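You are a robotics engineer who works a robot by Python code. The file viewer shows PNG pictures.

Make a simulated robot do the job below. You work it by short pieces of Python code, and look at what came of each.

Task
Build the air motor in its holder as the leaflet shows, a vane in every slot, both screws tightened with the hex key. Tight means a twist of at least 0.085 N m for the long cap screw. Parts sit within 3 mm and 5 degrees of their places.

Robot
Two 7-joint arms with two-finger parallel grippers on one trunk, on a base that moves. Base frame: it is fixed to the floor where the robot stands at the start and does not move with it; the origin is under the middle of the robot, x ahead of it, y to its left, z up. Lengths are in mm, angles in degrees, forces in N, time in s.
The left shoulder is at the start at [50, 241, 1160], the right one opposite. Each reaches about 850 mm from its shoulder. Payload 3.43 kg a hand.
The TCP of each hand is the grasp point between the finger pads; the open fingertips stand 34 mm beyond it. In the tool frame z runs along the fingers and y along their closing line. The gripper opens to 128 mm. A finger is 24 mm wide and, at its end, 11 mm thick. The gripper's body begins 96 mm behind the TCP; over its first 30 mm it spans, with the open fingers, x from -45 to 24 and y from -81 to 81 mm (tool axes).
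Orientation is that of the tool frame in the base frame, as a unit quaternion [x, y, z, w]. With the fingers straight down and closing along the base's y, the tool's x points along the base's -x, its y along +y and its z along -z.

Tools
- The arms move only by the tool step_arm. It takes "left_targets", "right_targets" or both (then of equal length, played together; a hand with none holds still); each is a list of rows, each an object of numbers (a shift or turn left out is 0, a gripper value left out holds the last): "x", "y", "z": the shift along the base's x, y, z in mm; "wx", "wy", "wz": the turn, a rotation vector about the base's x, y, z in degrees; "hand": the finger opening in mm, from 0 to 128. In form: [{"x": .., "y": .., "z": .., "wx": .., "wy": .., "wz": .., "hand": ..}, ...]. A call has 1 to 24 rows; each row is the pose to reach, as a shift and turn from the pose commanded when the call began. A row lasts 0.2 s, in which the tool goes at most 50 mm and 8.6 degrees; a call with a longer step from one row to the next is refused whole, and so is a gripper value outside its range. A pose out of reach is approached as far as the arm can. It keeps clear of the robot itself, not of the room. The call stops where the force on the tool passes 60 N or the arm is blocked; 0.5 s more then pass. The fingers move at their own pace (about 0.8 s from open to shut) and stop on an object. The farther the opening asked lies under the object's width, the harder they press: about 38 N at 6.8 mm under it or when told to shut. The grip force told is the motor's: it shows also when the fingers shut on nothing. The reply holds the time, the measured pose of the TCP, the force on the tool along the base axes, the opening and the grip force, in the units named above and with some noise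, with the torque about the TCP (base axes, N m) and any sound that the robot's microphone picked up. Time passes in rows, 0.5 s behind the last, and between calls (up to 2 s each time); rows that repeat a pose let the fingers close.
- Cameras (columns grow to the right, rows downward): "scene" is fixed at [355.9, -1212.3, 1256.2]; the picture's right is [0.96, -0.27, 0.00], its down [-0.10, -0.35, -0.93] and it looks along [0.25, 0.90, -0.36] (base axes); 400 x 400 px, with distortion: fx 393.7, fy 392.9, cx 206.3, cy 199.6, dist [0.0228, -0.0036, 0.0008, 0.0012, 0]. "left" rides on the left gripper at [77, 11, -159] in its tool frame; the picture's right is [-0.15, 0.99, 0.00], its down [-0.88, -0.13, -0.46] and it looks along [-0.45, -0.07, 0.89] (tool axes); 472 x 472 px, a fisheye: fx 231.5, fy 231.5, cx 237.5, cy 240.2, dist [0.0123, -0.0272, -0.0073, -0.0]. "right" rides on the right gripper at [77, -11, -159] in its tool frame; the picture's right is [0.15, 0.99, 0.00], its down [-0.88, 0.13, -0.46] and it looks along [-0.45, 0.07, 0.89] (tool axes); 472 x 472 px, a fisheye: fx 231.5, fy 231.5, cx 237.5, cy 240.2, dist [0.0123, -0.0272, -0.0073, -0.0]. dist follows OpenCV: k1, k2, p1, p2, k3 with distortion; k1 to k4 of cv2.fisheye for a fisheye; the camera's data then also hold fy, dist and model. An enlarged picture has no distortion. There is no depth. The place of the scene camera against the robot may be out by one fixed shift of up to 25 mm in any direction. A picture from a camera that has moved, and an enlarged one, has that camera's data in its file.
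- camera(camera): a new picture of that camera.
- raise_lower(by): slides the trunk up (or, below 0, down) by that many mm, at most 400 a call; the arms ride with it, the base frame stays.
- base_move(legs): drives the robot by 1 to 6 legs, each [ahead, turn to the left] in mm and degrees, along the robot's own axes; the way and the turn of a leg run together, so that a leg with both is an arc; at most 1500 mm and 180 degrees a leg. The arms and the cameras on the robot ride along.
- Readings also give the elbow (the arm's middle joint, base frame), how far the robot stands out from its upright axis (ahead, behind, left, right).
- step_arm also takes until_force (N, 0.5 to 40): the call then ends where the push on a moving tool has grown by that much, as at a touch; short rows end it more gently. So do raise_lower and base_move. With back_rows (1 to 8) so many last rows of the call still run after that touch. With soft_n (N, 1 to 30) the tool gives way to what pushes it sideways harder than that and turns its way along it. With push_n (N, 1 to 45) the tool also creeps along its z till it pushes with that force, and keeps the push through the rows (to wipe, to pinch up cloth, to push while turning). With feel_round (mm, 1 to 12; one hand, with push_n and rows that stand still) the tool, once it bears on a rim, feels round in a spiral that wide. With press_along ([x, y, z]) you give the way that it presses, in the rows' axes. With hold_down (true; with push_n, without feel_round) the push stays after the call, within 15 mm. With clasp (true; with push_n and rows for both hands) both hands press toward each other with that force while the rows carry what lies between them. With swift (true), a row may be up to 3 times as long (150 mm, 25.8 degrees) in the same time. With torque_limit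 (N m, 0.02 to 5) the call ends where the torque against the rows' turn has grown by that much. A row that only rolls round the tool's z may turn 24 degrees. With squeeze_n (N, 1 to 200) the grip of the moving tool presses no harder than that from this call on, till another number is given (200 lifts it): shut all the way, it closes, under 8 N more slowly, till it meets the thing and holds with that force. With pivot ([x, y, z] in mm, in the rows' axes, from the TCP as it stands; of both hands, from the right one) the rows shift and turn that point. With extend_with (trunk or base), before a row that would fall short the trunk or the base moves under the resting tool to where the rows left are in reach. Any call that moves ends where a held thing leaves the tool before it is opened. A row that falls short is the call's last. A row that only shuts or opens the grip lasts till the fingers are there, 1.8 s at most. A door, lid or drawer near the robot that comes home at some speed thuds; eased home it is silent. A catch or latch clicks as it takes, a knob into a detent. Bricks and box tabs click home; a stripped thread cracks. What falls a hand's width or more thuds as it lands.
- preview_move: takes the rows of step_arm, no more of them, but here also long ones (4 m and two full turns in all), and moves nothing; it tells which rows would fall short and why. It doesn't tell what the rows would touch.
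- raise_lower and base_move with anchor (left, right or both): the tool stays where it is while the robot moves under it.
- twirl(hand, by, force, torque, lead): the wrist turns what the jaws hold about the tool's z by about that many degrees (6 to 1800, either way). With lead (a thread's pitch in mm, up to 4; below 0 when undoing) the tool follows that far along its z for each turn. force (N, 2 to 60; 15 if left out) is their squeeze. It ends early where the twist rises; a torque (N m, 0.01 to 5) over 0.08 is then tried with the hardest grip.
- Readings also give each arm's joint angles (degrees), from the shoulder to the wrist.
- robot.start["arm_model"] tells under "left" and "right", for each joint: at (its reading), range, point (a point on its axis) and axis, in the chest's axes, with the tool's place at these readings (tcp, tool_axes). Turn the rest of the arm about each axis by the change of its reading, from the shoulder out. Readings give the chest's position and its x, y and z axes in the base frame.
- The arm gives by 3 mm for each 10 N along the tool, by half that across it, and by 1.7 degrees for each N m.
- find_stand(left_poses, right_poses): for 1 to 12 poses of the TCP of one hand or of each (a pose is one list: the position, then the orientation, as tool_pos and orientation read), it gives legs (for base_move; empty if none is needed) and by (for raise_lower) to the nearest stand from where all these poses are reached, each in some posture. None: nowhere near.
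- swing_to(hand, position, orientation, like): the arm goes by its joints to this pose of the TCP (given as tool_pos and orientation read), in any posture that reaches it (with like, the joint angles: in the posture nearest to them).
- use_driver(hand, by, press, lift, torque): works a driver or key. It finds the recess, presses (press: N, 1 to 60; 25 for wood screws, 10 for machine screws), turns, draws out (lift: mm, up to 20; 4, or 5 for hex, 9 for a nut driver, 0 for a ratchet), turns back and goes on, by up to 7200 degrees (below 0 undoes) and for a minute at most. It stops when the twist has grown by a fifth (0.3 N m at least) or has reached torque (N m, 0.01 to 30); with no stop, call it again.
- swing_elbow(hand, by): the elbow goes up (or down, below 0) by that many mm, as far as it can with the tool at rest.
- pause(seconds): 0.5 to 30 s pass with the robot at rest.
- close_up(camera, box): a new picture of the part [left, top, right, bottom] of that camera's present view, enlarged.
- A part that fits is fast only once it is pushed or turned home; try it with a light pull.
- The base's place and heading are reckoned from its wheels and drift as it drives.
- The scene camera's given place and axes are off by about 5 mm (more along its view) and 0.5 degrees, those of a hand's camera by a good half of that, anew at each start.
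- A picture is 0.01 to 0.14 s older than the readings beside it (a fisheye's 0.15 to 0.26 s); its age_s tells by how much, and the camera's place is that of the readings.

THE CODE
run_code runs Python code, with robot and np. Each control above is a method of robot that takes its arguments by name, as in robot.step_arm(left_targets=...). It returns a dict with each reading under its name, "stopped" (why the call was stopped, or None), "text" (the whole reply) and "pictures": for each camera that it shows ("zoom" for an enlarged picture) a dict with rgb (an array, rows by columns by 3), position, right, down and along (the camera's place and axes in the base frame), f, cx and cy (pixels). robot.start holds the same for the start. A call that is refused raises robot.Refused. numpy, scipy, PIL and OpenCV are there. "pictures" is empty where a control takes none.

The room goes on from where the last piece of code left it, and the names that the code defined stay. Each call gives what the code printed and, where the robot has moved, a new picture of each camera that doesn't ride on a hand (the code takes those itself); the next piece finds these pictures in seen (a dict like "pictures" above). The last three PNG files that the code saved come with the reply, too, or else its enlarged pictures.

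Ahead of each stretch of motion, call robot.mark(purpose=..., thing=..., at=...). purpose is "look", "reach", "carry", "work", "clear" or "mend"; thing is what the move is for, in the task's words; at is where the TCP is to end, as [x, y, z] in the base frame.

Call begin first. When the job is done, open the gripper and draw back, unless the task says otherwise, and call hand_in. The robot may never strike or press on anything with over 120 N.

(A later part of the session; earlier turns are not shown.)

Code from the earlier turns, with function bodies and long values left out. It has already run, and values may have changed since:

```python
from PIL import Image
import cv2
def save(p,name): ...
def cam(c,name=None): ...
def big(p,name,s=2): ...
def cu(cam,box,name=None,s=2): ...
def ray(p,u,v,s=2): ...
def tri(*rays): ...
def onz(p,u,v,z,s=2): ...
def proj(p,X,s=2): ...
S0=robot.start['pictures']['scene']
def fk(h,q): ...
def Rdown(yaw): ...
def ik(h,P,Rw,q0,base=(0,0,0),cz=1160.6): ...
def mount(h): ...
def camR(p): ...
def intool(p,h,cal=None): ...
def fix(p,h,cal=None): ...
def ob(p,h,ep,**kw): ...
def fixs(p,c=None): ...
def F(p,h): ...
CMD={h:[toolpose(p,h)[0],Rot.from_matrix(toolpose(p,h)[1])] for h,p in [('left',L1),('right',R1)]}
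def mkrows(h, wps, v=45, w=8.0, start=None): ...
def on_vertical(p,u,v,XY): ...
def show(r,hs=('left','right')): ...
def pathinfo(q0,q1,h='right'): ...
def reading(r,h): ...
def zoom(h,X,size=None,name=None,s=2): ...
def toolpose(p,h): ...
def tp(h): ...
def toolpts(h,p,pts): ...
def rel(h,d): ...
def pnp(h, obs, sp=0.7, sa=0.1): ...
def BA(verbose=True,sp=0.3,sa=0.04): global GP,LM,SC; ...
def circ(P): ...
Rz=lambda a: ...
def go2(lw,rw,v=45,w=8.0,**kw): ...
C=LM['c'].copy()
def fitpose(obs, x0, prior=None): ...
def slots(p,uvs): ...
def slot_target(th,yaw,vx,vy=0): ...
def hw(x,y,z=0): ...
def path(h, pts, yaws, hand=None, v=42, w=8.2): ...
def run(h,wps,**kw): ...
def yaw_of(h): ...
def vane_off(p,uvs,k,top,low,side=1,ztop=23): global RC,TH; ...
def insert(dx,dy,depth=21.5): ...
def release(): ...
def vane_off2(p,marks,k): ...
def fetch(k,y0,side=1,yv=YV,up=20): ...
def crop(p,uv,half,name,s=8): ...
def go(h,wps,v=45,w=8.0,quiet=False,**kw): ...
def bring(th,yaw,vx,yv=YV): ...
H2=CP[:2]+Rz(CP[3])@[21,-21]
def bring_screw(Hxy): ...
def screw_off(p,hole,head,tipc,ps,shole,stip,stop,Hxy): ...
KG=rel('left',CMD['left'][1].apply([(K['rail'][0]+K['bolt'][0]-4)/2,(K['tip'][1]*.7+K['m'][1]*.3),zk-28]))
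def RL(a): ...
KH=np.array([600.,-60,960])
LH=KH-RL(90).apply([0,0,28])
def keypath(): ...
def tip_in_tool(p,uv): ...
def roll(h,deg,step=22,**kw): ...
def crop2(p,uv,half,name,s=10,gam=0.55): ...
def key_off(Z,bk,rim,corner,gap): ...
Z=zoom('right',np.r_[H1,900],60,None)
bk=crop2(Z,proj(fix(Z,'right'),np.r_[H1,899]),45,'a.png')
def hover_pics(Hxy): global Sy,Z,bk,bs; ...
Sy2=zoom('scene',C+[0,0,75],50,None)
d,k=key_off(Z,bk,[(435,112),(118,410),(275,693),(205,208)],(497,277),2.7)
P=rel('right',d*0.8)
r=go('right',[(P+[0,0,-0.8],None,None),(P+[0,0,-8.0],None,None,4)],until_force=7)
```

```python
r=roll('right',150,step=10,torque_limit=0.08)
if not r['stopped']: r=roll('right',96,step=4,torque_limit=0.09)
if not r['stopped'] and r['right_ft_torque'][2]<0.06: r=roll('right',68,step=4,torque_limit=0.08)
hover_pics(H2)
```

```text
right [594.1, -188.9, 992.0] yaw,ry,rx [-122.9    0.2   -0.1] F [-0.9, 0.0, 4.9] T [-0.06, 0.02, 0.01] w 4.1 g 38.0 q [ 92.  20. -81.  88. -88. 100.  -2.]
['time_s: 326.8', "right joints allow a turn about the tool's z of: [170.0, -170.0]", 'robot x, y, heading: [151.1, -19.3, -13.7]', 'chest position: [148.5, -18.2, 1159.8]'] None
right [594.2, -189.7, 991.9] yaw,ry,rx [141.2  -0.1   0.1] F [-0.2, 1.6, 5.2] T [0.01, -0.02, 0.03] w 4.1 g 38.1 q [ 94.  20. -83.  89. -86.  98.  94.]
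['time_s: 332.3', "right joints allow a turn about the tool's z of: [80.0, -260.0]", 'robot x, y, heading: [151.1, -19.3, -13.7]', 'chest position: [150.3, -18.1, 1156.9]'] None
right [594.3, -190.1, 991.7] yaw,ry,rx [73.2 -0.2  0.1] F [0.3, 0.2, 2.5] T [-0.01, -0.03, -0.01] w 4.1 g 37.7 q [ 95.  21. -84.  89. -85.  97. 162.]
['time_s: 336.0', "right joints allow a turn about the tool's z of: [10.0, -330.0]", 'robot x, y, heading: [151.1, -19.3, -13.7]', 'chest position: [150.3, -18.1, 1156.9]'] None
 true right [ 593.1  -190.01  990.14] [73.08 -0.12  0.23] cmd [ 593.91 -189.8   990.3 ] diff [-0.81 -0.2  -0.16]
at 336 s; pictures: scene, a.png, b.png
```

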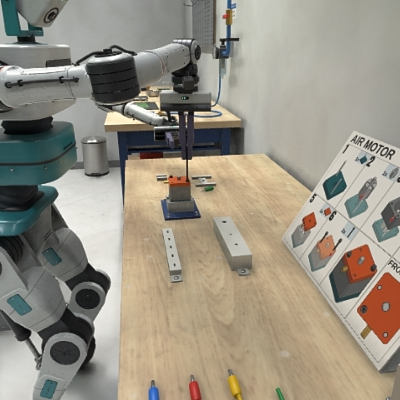

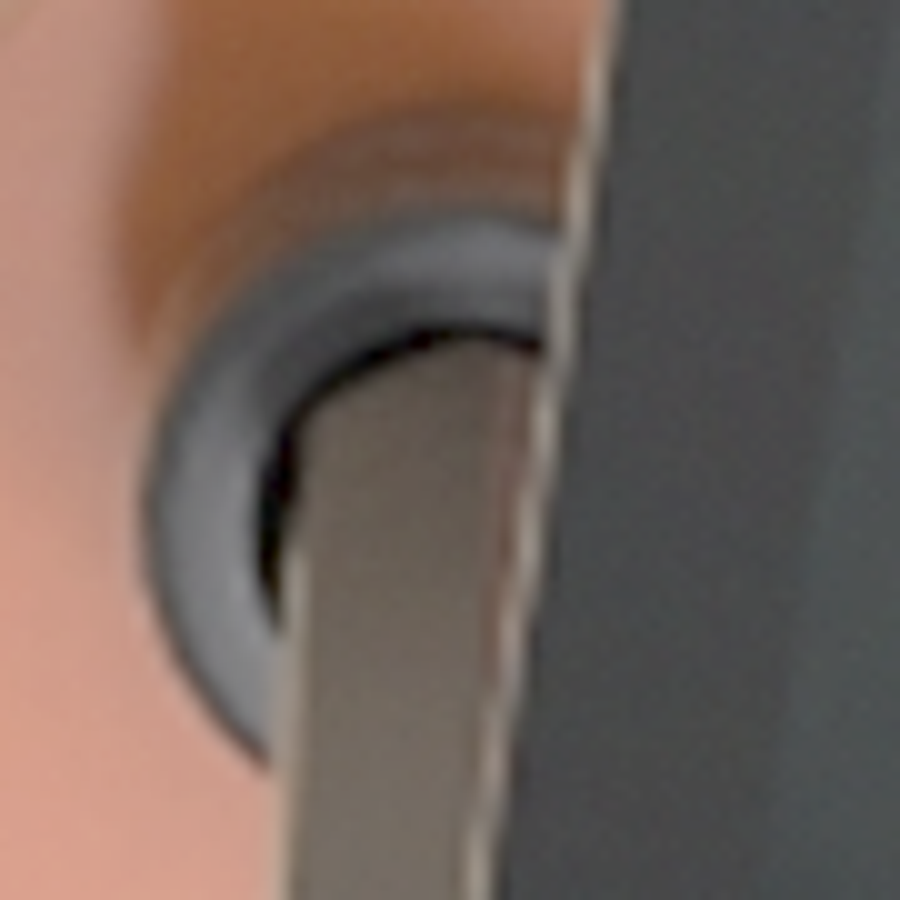

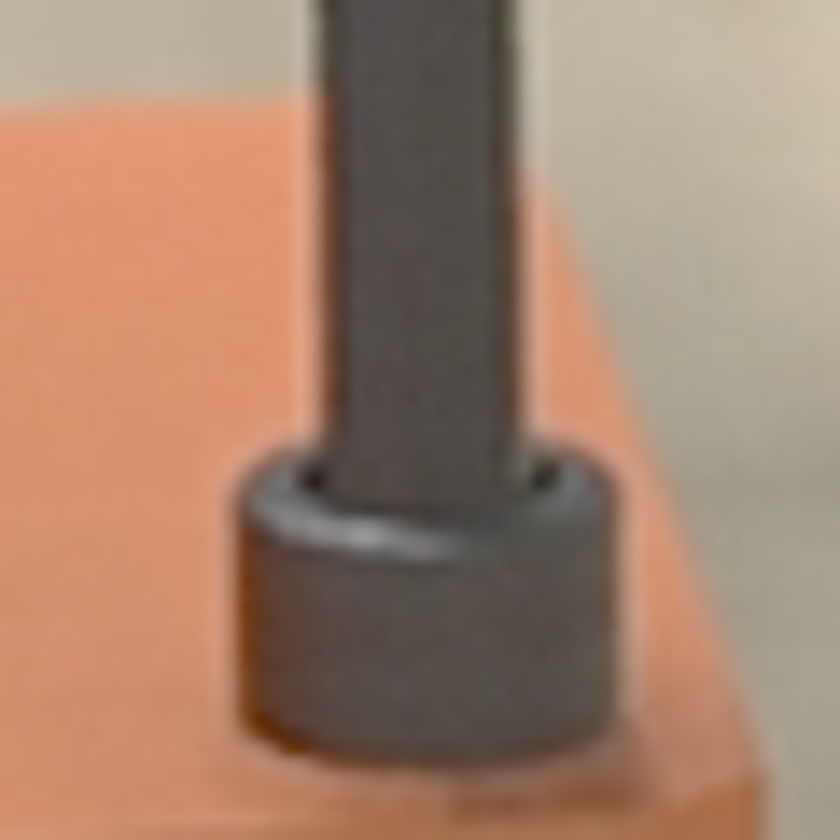

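```python
P=CMD['right'][0].copy()
r=go('right',[(P+[0,0,5.5],None,None),(P+[0,0,6.3],None,None)],quiet=True)
r=roll('right',-183,still=2)
hover_pics(H2)
```

```text
right [593.7, -189.5, 996.9] yaw,ry,rx [-103.9    0.    -0.2] F [-0.2, 0.3, 0.1] T [-0.02, 0.0, 0.02] w 4.1 g 38.2 q [ 93.  20. -80.  88. -88. 101. -21.]
['time_s: 339.0', "right joints allow a turn about the tool's z of: [190.0, -150.0]", 'robot x, y, heading: [151.1, -19.3, -13.7]', 'chest position: [150.5, -18.1, 1156.9]'] None
 true right [ 593.66 -189.04  996.65] [-104.15   -0.08   -0.12] cmd [ 593.91 -189.8   996.6 ] diff [-0.26  0.77  0.05]
at 339 s; pictures: scene, a.png, b.png
```

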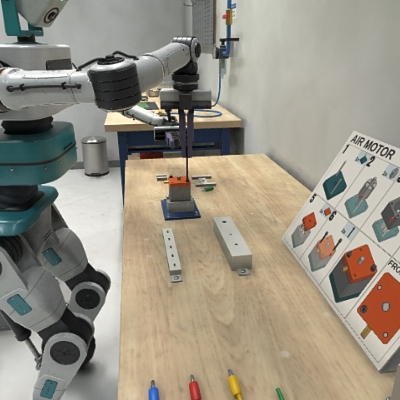

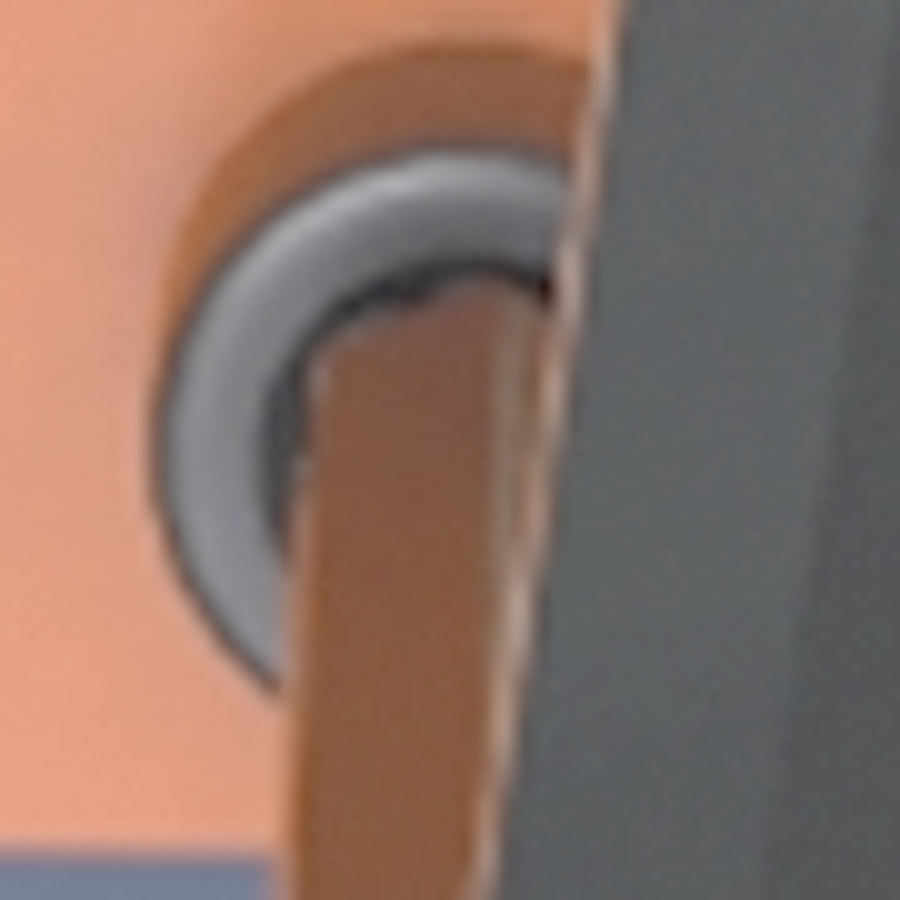

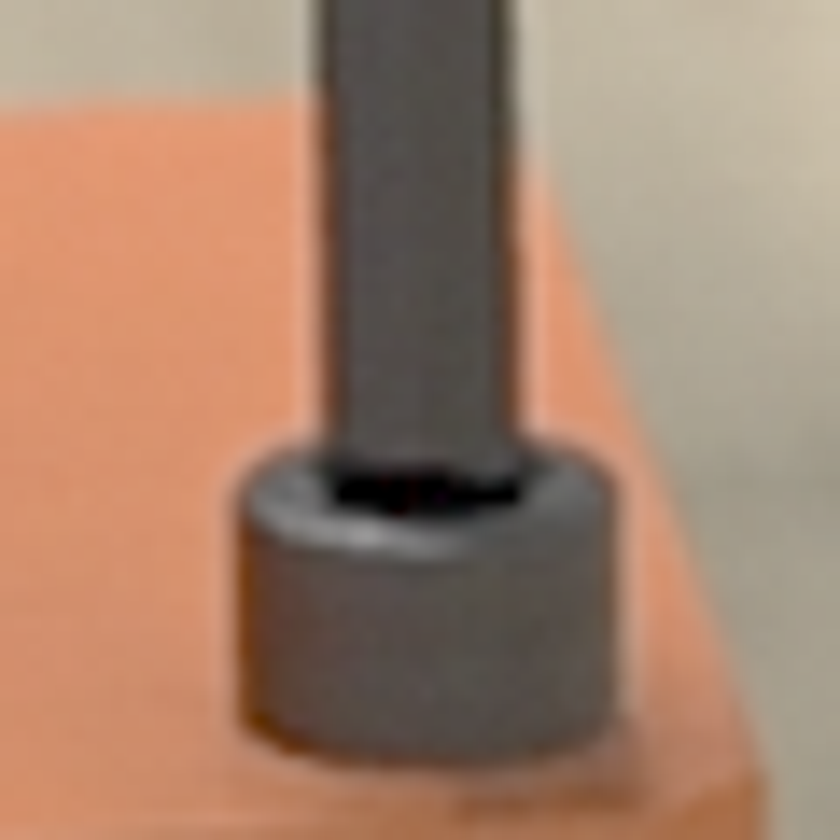

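```python
P=CMD['right'][0].copy()
r=go('right',[(P+[0,0,-6.6],None,None,3)],until_force=7)
if r['right_tool_pos'][2]<992.8:
    r=roll('right',72,step=3,torque_limit=0.11)
hover_pics(H2)
```

```text
right [594.5, -189.1, 991.8] yaw,ry,rx [-104.    -0.1   -0.1] F [0.2, 0.0, 2.9] T [-0.02, 0.03, -0.01] w 4.1 g 38.4 q [ 92.  20. -80.  89. -88. 100. -21.]
['time_s: 339.9', "right joints allow a turn about the tool's z of: [190.0, -150.0]", 'robot x, y, heading: [151.1, -19.3, -13.7]', 'chest position: [150.2, -18.0, 1157.0]'] None
right [594.6, -189.3, 991.6] yaw,ry,rx [-175.9    0.     0.2] F [0.7, 0.1, 2.8] T [-0.02, 0.01, 0.05] w 4.1 g 37.7 q [ 93.  20. -81.  89. -88. 100.  51.]
['time_s: 345.1', "right joints allow a turn about the tool's z of: [120.0, -220.0]", 'robot x, y, heading: [151.1, -19.3, -13.7]', 'chest position: [150.3, -18.1, 1156.9]'] None
 true right [ 592.95 -188.6   991.27] [-175.92    0.09    0.15] cmd [ 593.91 -189.8   990.  ] diff [-0.96  1.2   1.27]
at 345 s; pictures: scene, a.png, b.png
```

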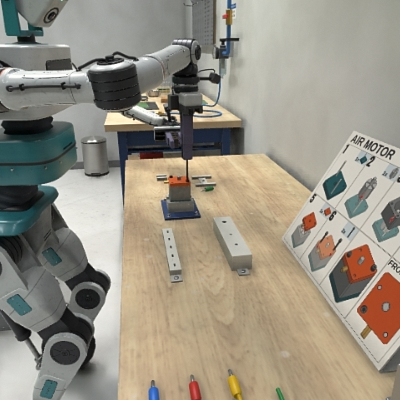

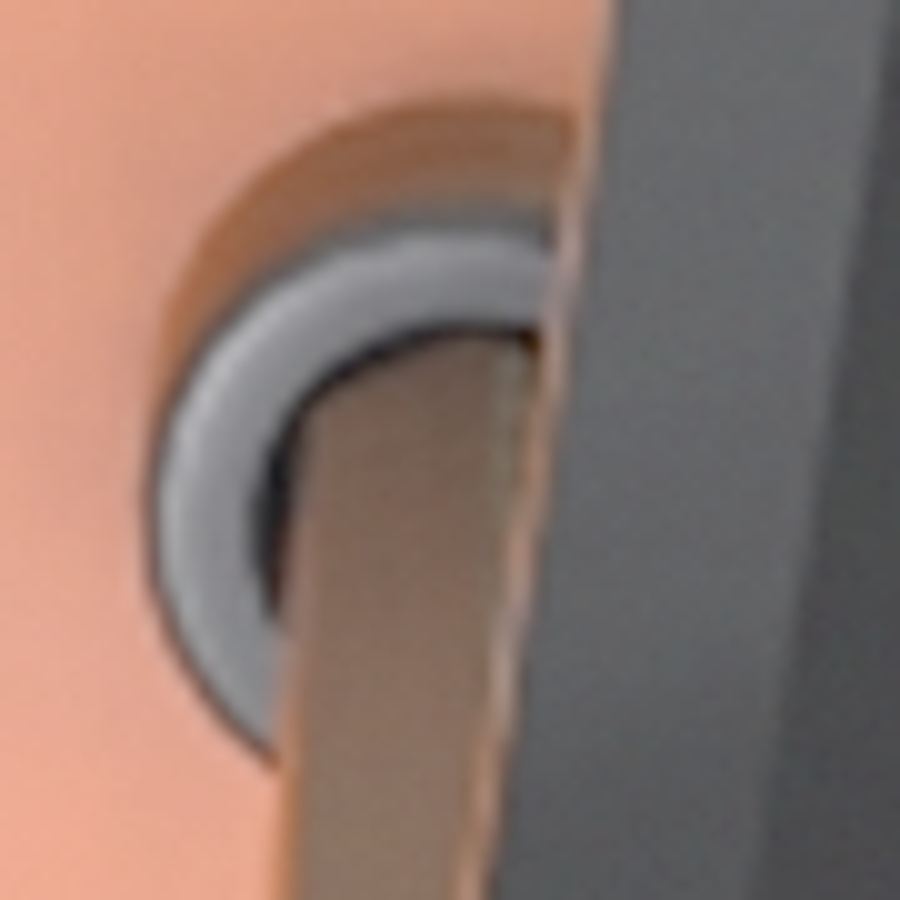

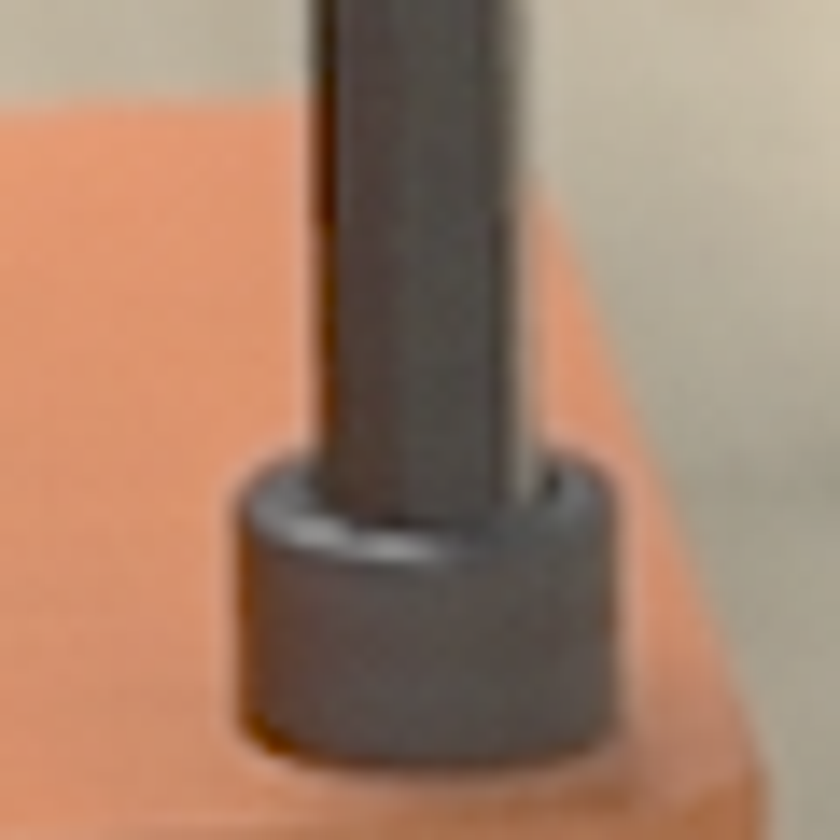

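```python
r=roll('right',18,step=2,still=1,torque_limit=0.15)
```

```text
right [594.6, -189.5, 991.5] yaw,ry,rx [166.2   0.1   0.4] F [-0.6, -0.1, 3.3] T [-0.01, -0.01, -0.03] w 4.1 g 37.9 q [ 93.  20. -82.  89. -87.  99.  69.]
['time_s: 347.2', "right joints allow a turn about the tool's z of: [100.0, -240.0]", 'robot x, y, heading: [151.1, -19.3, -13.7]', 'chest position: [149.1, -18.2, 1157.7]'] None
at 347 s; pictures: scene
```

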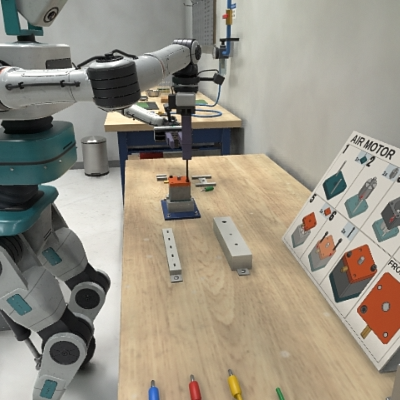

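```python
Sy=zoom('scene',C+[0,0,75],50,None)
s_=fixs(Sy)
def overlay(p,cen,name,zs,half=26,s=16):
    uv=proj(p,np.r_[cen,894.5]); u,v=[int(round((x+.5)/2-.5)) for x in uv]
    im=Image.fromarray((255*(np.asarray(p['rgb'])/255.)**.6).astype(np.uint8)).crop((u-half,v-half,u+half,v+half)).resize((2*half*s,2*half*s),Image.BICUBIC); im=np.array(im)
    for z in zs:
        for a in range(0,360,10):
            q=proj(p,np.r_[cen+Rz(a)@[5,0],z]); q=((q+.5)/2-.5-[u-half,v-half]+.5)*s-.5; cv2.circle(im,tuple(int(x) for x in q),2,(0,255,0),-1)
    Image.fromarray(im).save(name)
overlay(s_,np.array([556.2,-143.05]),'a.png',[891.44,897.44]); overlay(s_,np.array([593.7,-188.45]),'b.png',[891.3,897.3])
Zl=zoom('left',np.r_[H2,895],60,None); crop2(Zl,proj(fix(Zl,'left'),np.r_[H2,895]),55,'c.png',8)
```

```text
at 347 s; pictures: a.png, b.png, c.png
```

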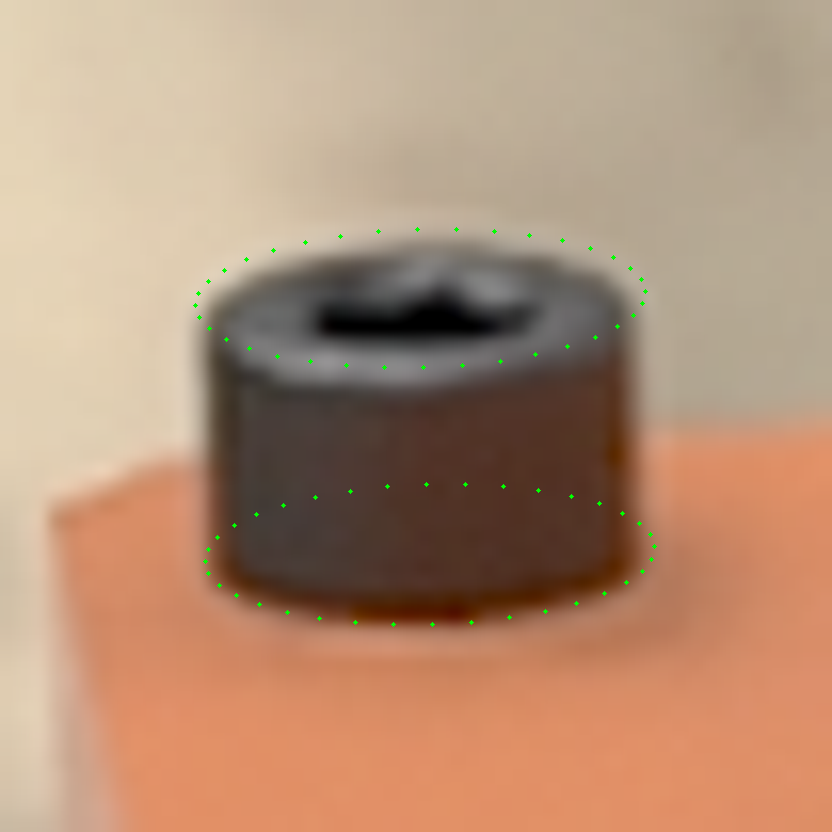

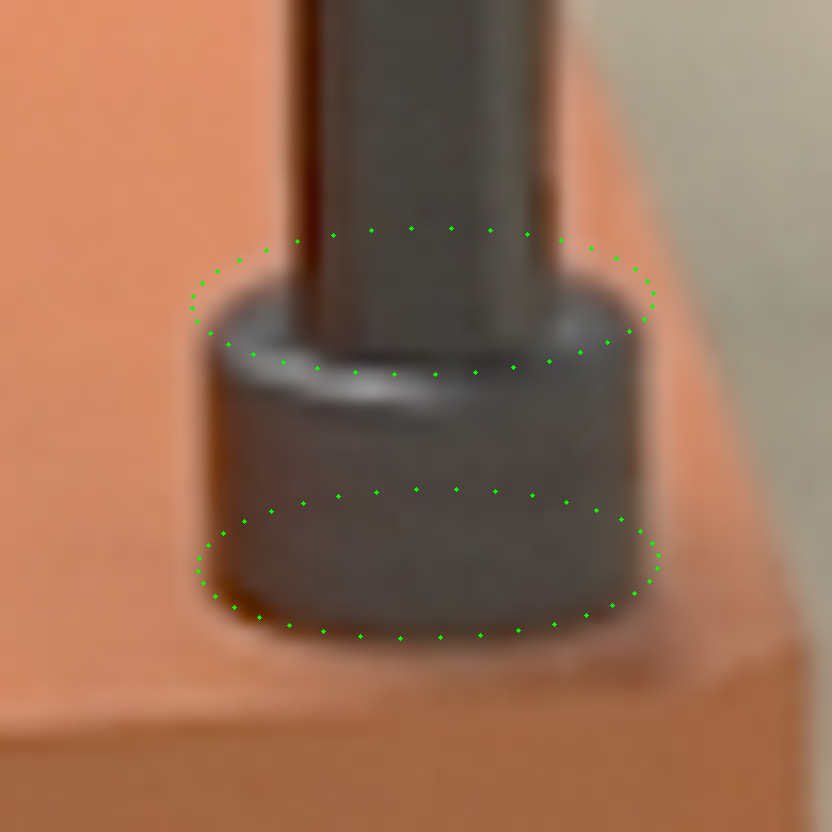

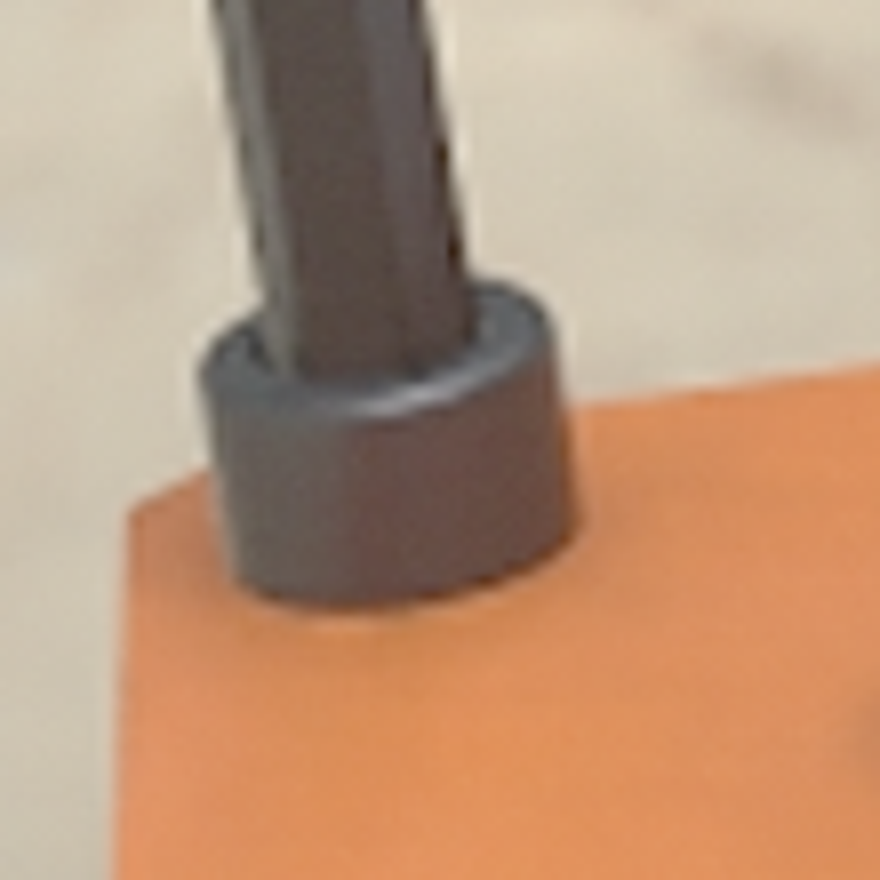

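```python
r=roll('right',72,step=3,torque_limit=0.10)
hover_pics(H2)
```

```text
right [594.5, -189.2, 991.5] yaw,ry,rx [135.2  -0.1   0.2] F [-0.3, 0.1, 0.2] T [0.02, -0.03, 0.01] w 4.2 g 37.5 q [ 94.  20. -82.  89. -87.  99. 100.]
['time_s: 350.6', "right joints allow a turn about the tool's z of: [70.0, -270.0]", 'robot x, y, heading: [151.1, -19.3, -13.7]', 'chest position: [149.3, -18.2, 1157.6]', 'stopped in row 11 (right hand): the torque grew by the amount asked; the commanded pose is now the measured one'] stopped in row 11 (right hand): the torque grew by the amount asked; the commanded pose is now the measured one
 true right [ 594.59 -189.83  990.55] [135.02  -0.07   0.16] cmd [ 593.91 -189.8   990.  ] diff [ 0.68 -0.03  0.55]
at 351 s; pictures: scene, a.png, b.png
```

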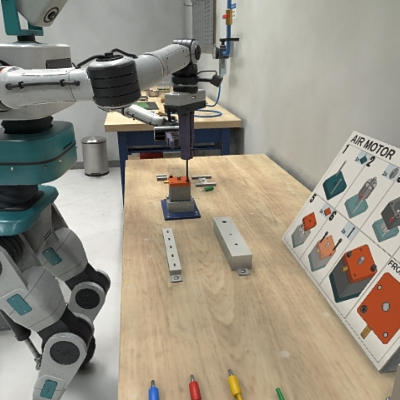

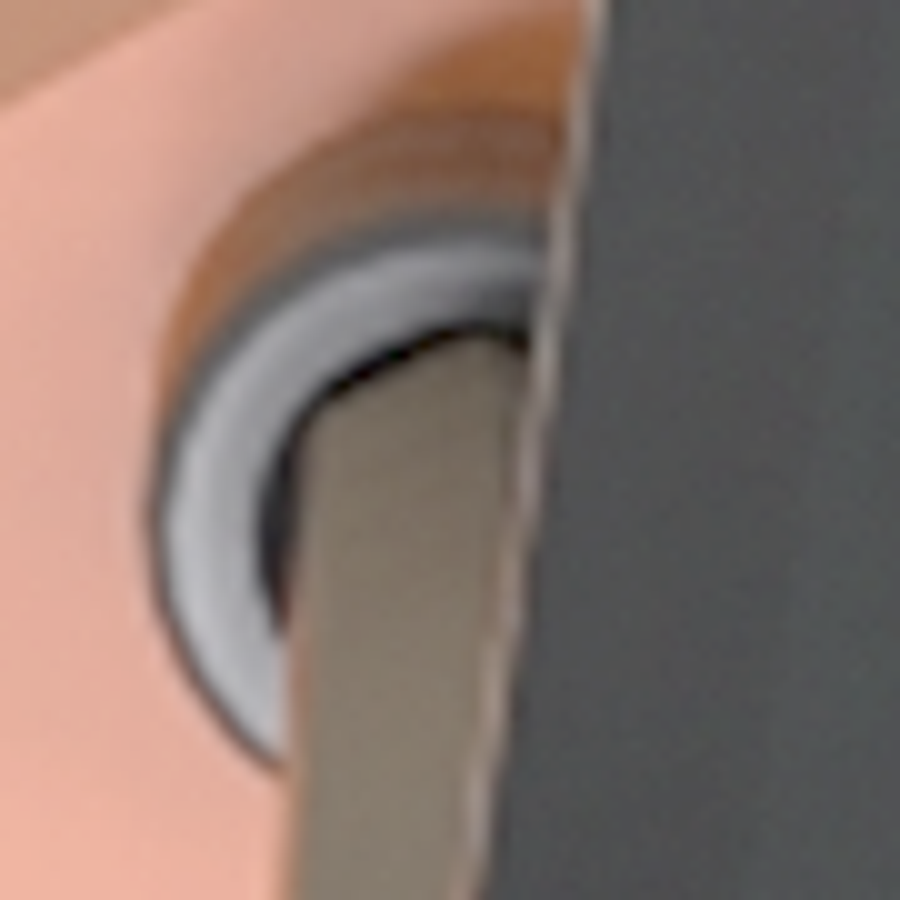

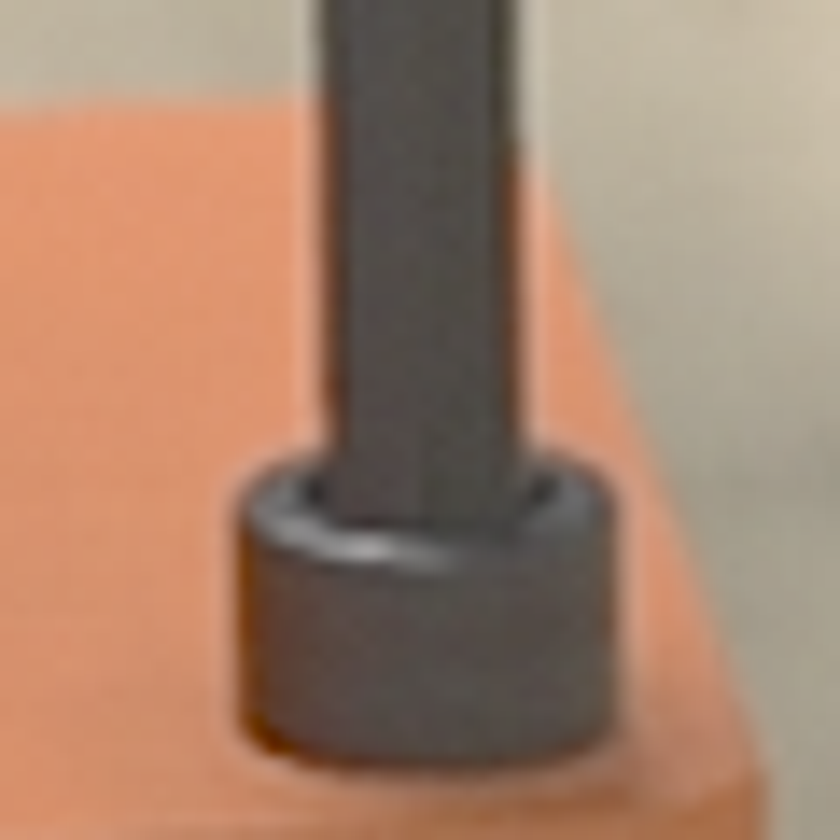

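```python
CMD['right'][0]=np.array(r['right_tool_pos'],float)
r=roll('right',9,step=2.25,still=1,torque_limit=0.24)
```

```text
right [594.4, -189.1, 991.5] yaw,ry,rx [126.3  -0.2  -0.1] F [0.2, 0.6, 0.6] T [-0.07, -0.01, 0.16] w 4.2 g 37.9 q [ 94.  20. -83.  89. -87.  99. 109.]
['time_s: 352.4', "right joints allow a turn about the tool's z of: [60.0, -280.0]", 'robot x, y, heading: [151.1, -19.3, -13.7]', 'chest position: [149.3, -18.2, 1157.7]'] None
at 352 s; pictures: scene
```

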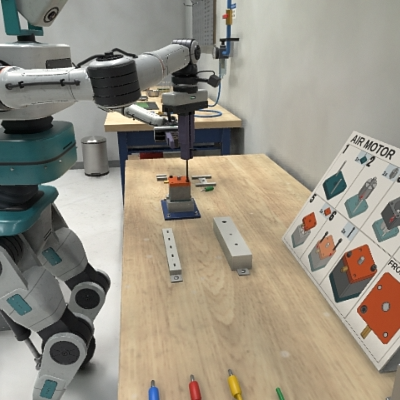

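```python
P=CMD['right'][0].copy(); y=yaw_of('right'); T=np.array([600.2,-60.0,1026.8])
robot.mark(purpose="carry",thing="hex key",at=T.tolist())
r=go('right',[(P,Rdown(y+3),None),(P+[0,0,7],None,None)],quiet=True)
rw=path('right',[P+[0,5,18],P+(T-P)*[.6,.6,.95],T+[0,-4,0],T],[y+3,y+7,y+30,173,174.8]); n=len(rw)
r=go2([(None,None,20,n-3),(LH-RL(90).apply([0,0,12]),None,18,2),(LH,None,18,2),(LH,None,18),(LH,None,18)],rw,49.5,8.55)
tl,Rl=tp('left'); t,R=tp('right')
L14=zoom('left',KH+[0,0,25],140,'a.png')
R14=zoom('right',KH+[10,0,40],100,'b.png')
Sy=zoom('scene',C+[0,0,75],50,'c.png')
```

```text
left [601.9, -31.7, 958.8] yaw,ry,rx [ 90.    5.3 -89.7] F [-0.5, 0.2, 0.6] T [0.03, 0.0, -0.01] w 19.9 g 0.0 q [  39.   59.  -62.  101.  -16.   44. -106.]
right [599.1, -60.0, 1026.8] yaw,ry,rx [174.8  -0.    0.1] F [-0.5, 0.4, 0.3] T [0.0, -0.02, -0.01] w 4.2 g 38.2 q [ 98.  -1. -80.  74. -85. 101.  68.]
['time_s: 355.5', "left joints allow a turn about the tool's z of: [100.0, -320.0]", "right joints allow a turn about the tool's z of: [100.0, -240.0]", 'robot x, y, heading: [151.1, -19.3, -13.7]', 'chest position: [149.3, -18.2, 1157.7]'] None
 true left [603.79 -31.24 959.44] [ 90.09   5.31 -89.63] cmd [602.54 -32.12 960.  ] diff [ 1.25  0.88 -0.56]
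 true right [ 599.52  -59.44 1026.47] [174.66  -0.01   0.21] cmd [ 600.2  -60.  1026.8] diff [-0.68  0.56 -0.33]
at 356 s; pictures: scene, a.png, b.png, c.png
```

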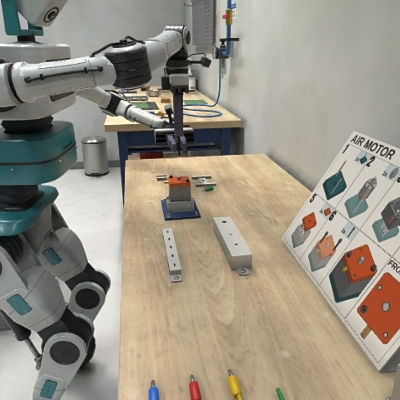

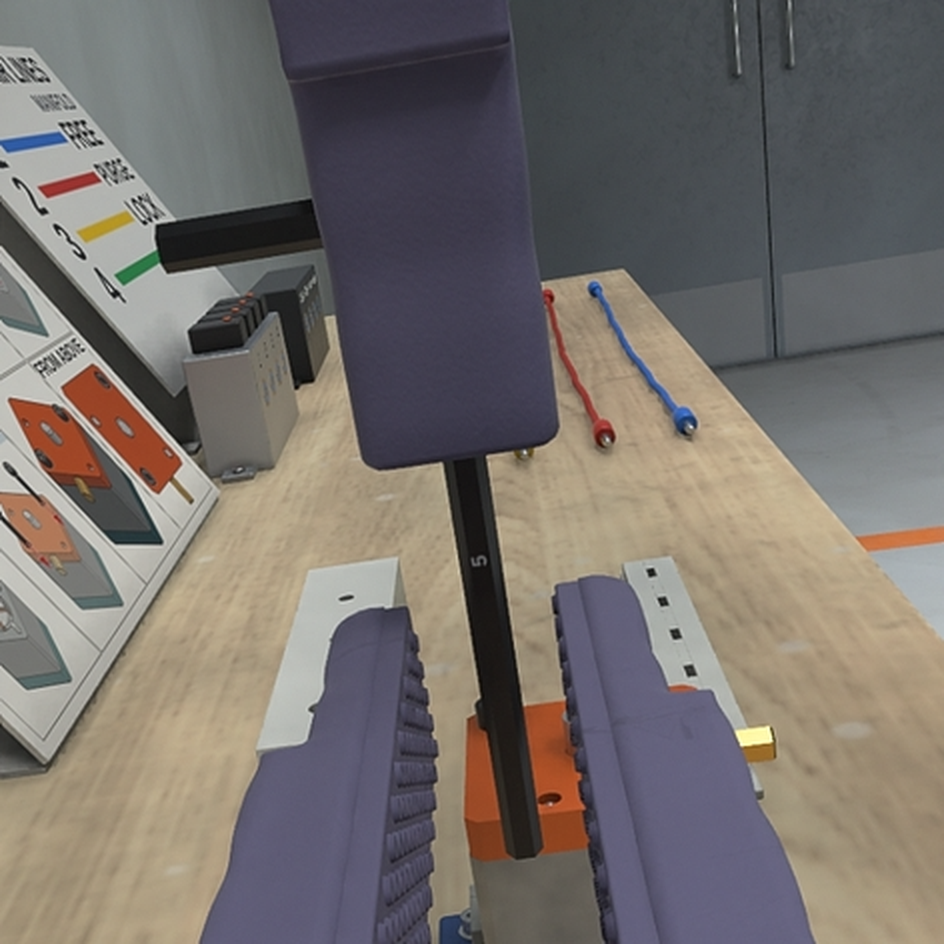

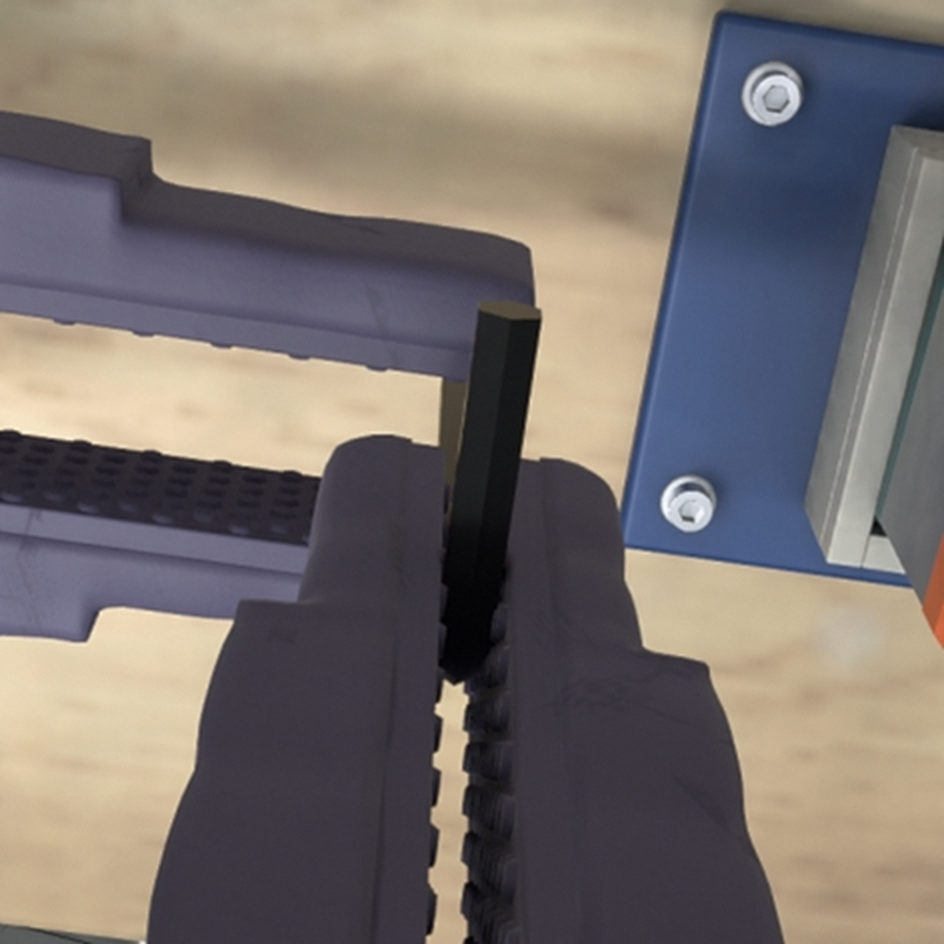

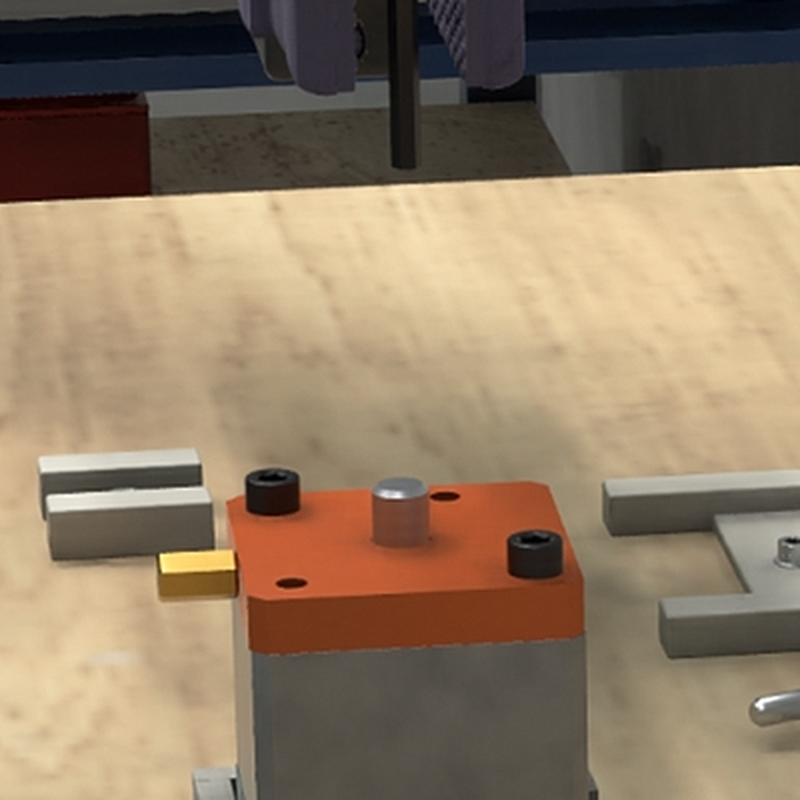

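```python
robot.mark(purpose="reach",thing="hex key",at=LH.tolist())
r=go('left',[(None,None,0)],squeeze_n=22)
assert r['left_grip_width']>3
P=CMD['right'][0].copy(); RE=np.array([530,-270,1085.])
robot.mark(purpose="clear",thing="hex key",at=RE.tolist())
r=go('right',[(None,None,26)],quiet=True)
r=go('right',[(P+[0,0,20],None,26),(P+[0,0,48],None,26)],quiet=True)
robot.mark(purpose="carry",thing="hex key",at=KG.tolist())
back=keypath()[::-1][1:]
rw=path('right',[P+[-5,-20,56],RE],[174.8,176,215],40)
r=go2(back+[(None,None,None),(None,None,None)],rw,49.5,8.55)
t,R=tp('left')
L16=zoom('left',[690,60,812],150,'a.png')
Z=zoom('scene',LM['k5'],50,'b.png')
```

```text
left [602.0, -31.8, 958.8] yaw,ry,rx [ 89.9   5.7 -89.6] F [-2.0, 1.4, -0.2] T [-0.01, 0.0, -0.02] w 4.6 g 23.3 q [  39.   58.  -62.  101.  -16.   44. -106.]
['time_s: 357.4', "left joints allow a turn about the tool's z of: [100.0, -320.0]", 'robot x, y, heading: [151.1, -19.3, -13.7]', 'chest position: [149.4, -18.2, 1157.7]'] None
left [691.3, 74.5, 849.3] yaw,ry,rx [84.7 -0.1  0.4] F [0.2, -0.4, 0.6] T [0.0, -0.01, -0.03] w 4.6 g 23.4 q [  89.   40. -102.   90.  -91.   77.  -32.]
right [528.7, -270.2, 1084.9] yaw,ry,rx [-145.    -0.1    0.1] F [0.5, -0.1, -0.2] T [-0.01, 0.01, 0.02] w 40.4 g 0.1 q [110.  38. -85. 101. -71. 103.  17.]
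['time_s: 362.1', "left joints allow a turn about the tool's z of: [140.0, -200.0]", "right joints allow a turn about the tool's z of: [160.0, -190.0]", 'robot x, y, heading: [151.1, -19.3, -13.7]', 'chest position: [149.2, -18.3, 1157.8]'] None
 true left [692.81  75.5  848.64] [84.77 -0.14  0.37] cmd [692.1   72.25 851.4 ] diff [ 0.71  3.26 -2.76]
at 362 s; pictures: scene, a.png, b.png
```

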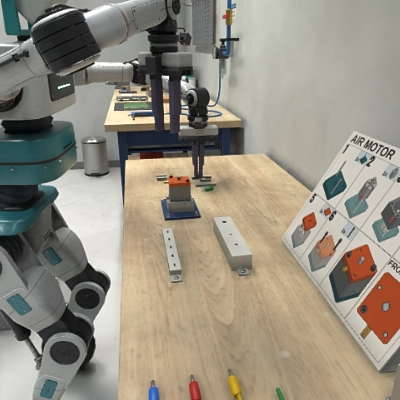

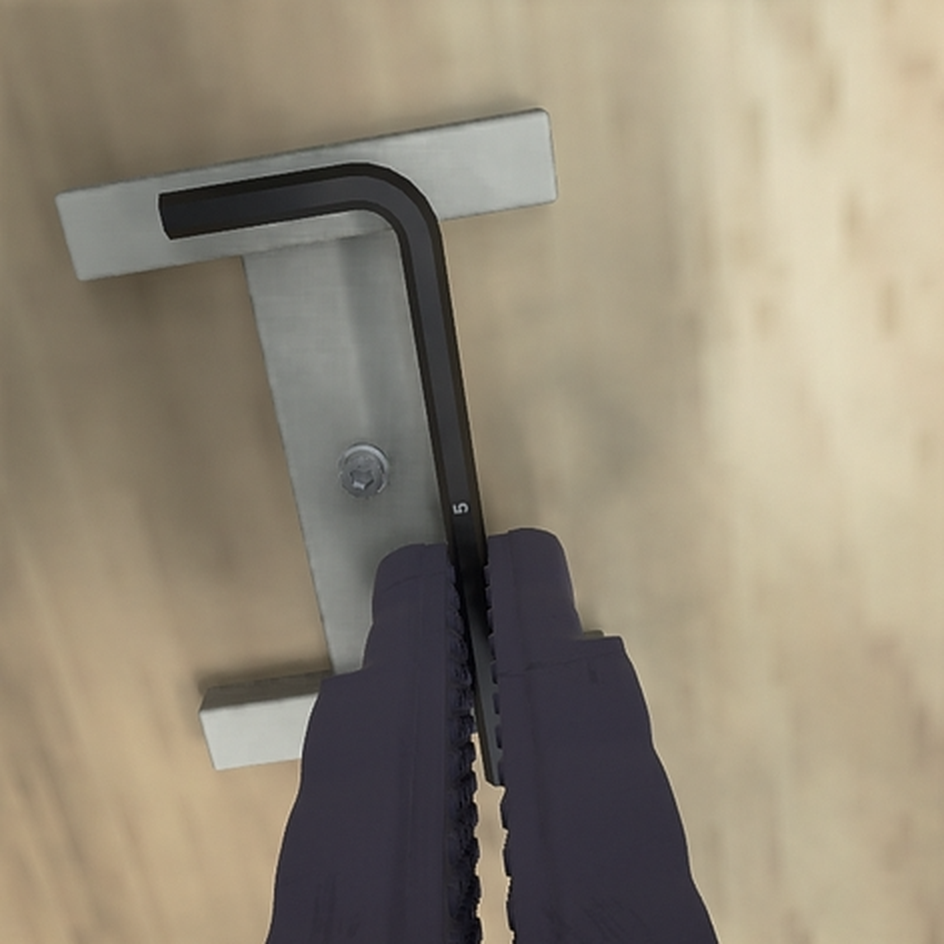

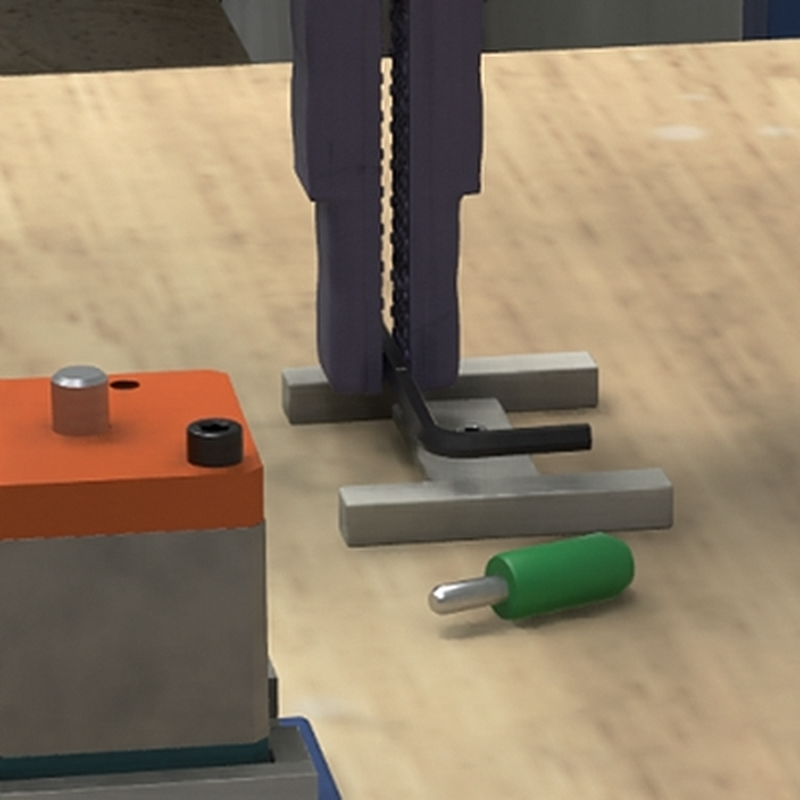

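```python
P=rel('left',[0,-1.6,0])
r=go('left',[(P+[0,0,-2],None,None),(P+[0,0,-8],None,None,2)],until_force=3)
if r['left_tool_pos'][2]<843:
    P=CMD['left'][0].copy(); LE=np.array([630,130,1000.])
    robot.mark(purpose="clear",thing="hex key",at=LE.tolist())
    r=go('left',[(None,None,18)],quiet=True)
    w=path('left',[P+[0,0,12],P+[-3,3,45],LE+[3,-3,-8],LE],[84.8]*5)
    w=[(p,R_,18 if i<2 else 40) for i,(p,R_,_) in enumerate(w)]
    r=run('left',w)
Z=zoom('scene',C+[35,0,40],67,'a.png')
L17=zoom('left',[690,60,812],100,'b.png')
R18=zoom('right',C+[0,0,50],70,'c.png')
```

```text
left [692.2, 72.6, 840.4] yaw,ry,rx [84.7 -0.1  0.4] F [-0.5, 0.2, 0.4] T [0.0, 0.02, -0.01] w 4.6 g 23.4 q [  89.   40. -103.   89.  -91.   77.  -32.]
['time_s: 363.1', "left joints allow a turn about the tool's z of: [140.0, -200.0]", 'robot x, y, heading: [151.1, -19.3, -13.7]', 'chest position: [149.4, -18.2, 1157.8]'] None
left [630.5, 131.2, 996.7] yaw,ry,rx [84.7 -0.2  0.3] F [0.8, 0.2, 1.1] T [0.0, 0.03, 0.04] w 39.7 g 0.0 q [105.  56. -95. 109. -80.  94. -28.]
['time_s: 366.2', "left joints allow a turn about the tool's z of: [140.0, -200.0]", 'robot x, y, heading: [151.1, -19.3, -13.7]', 'chest position: [150.2, -17.4, 1162.8]'] None
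at 366 s; pictures: scene, a.png, b.png, c.png
```

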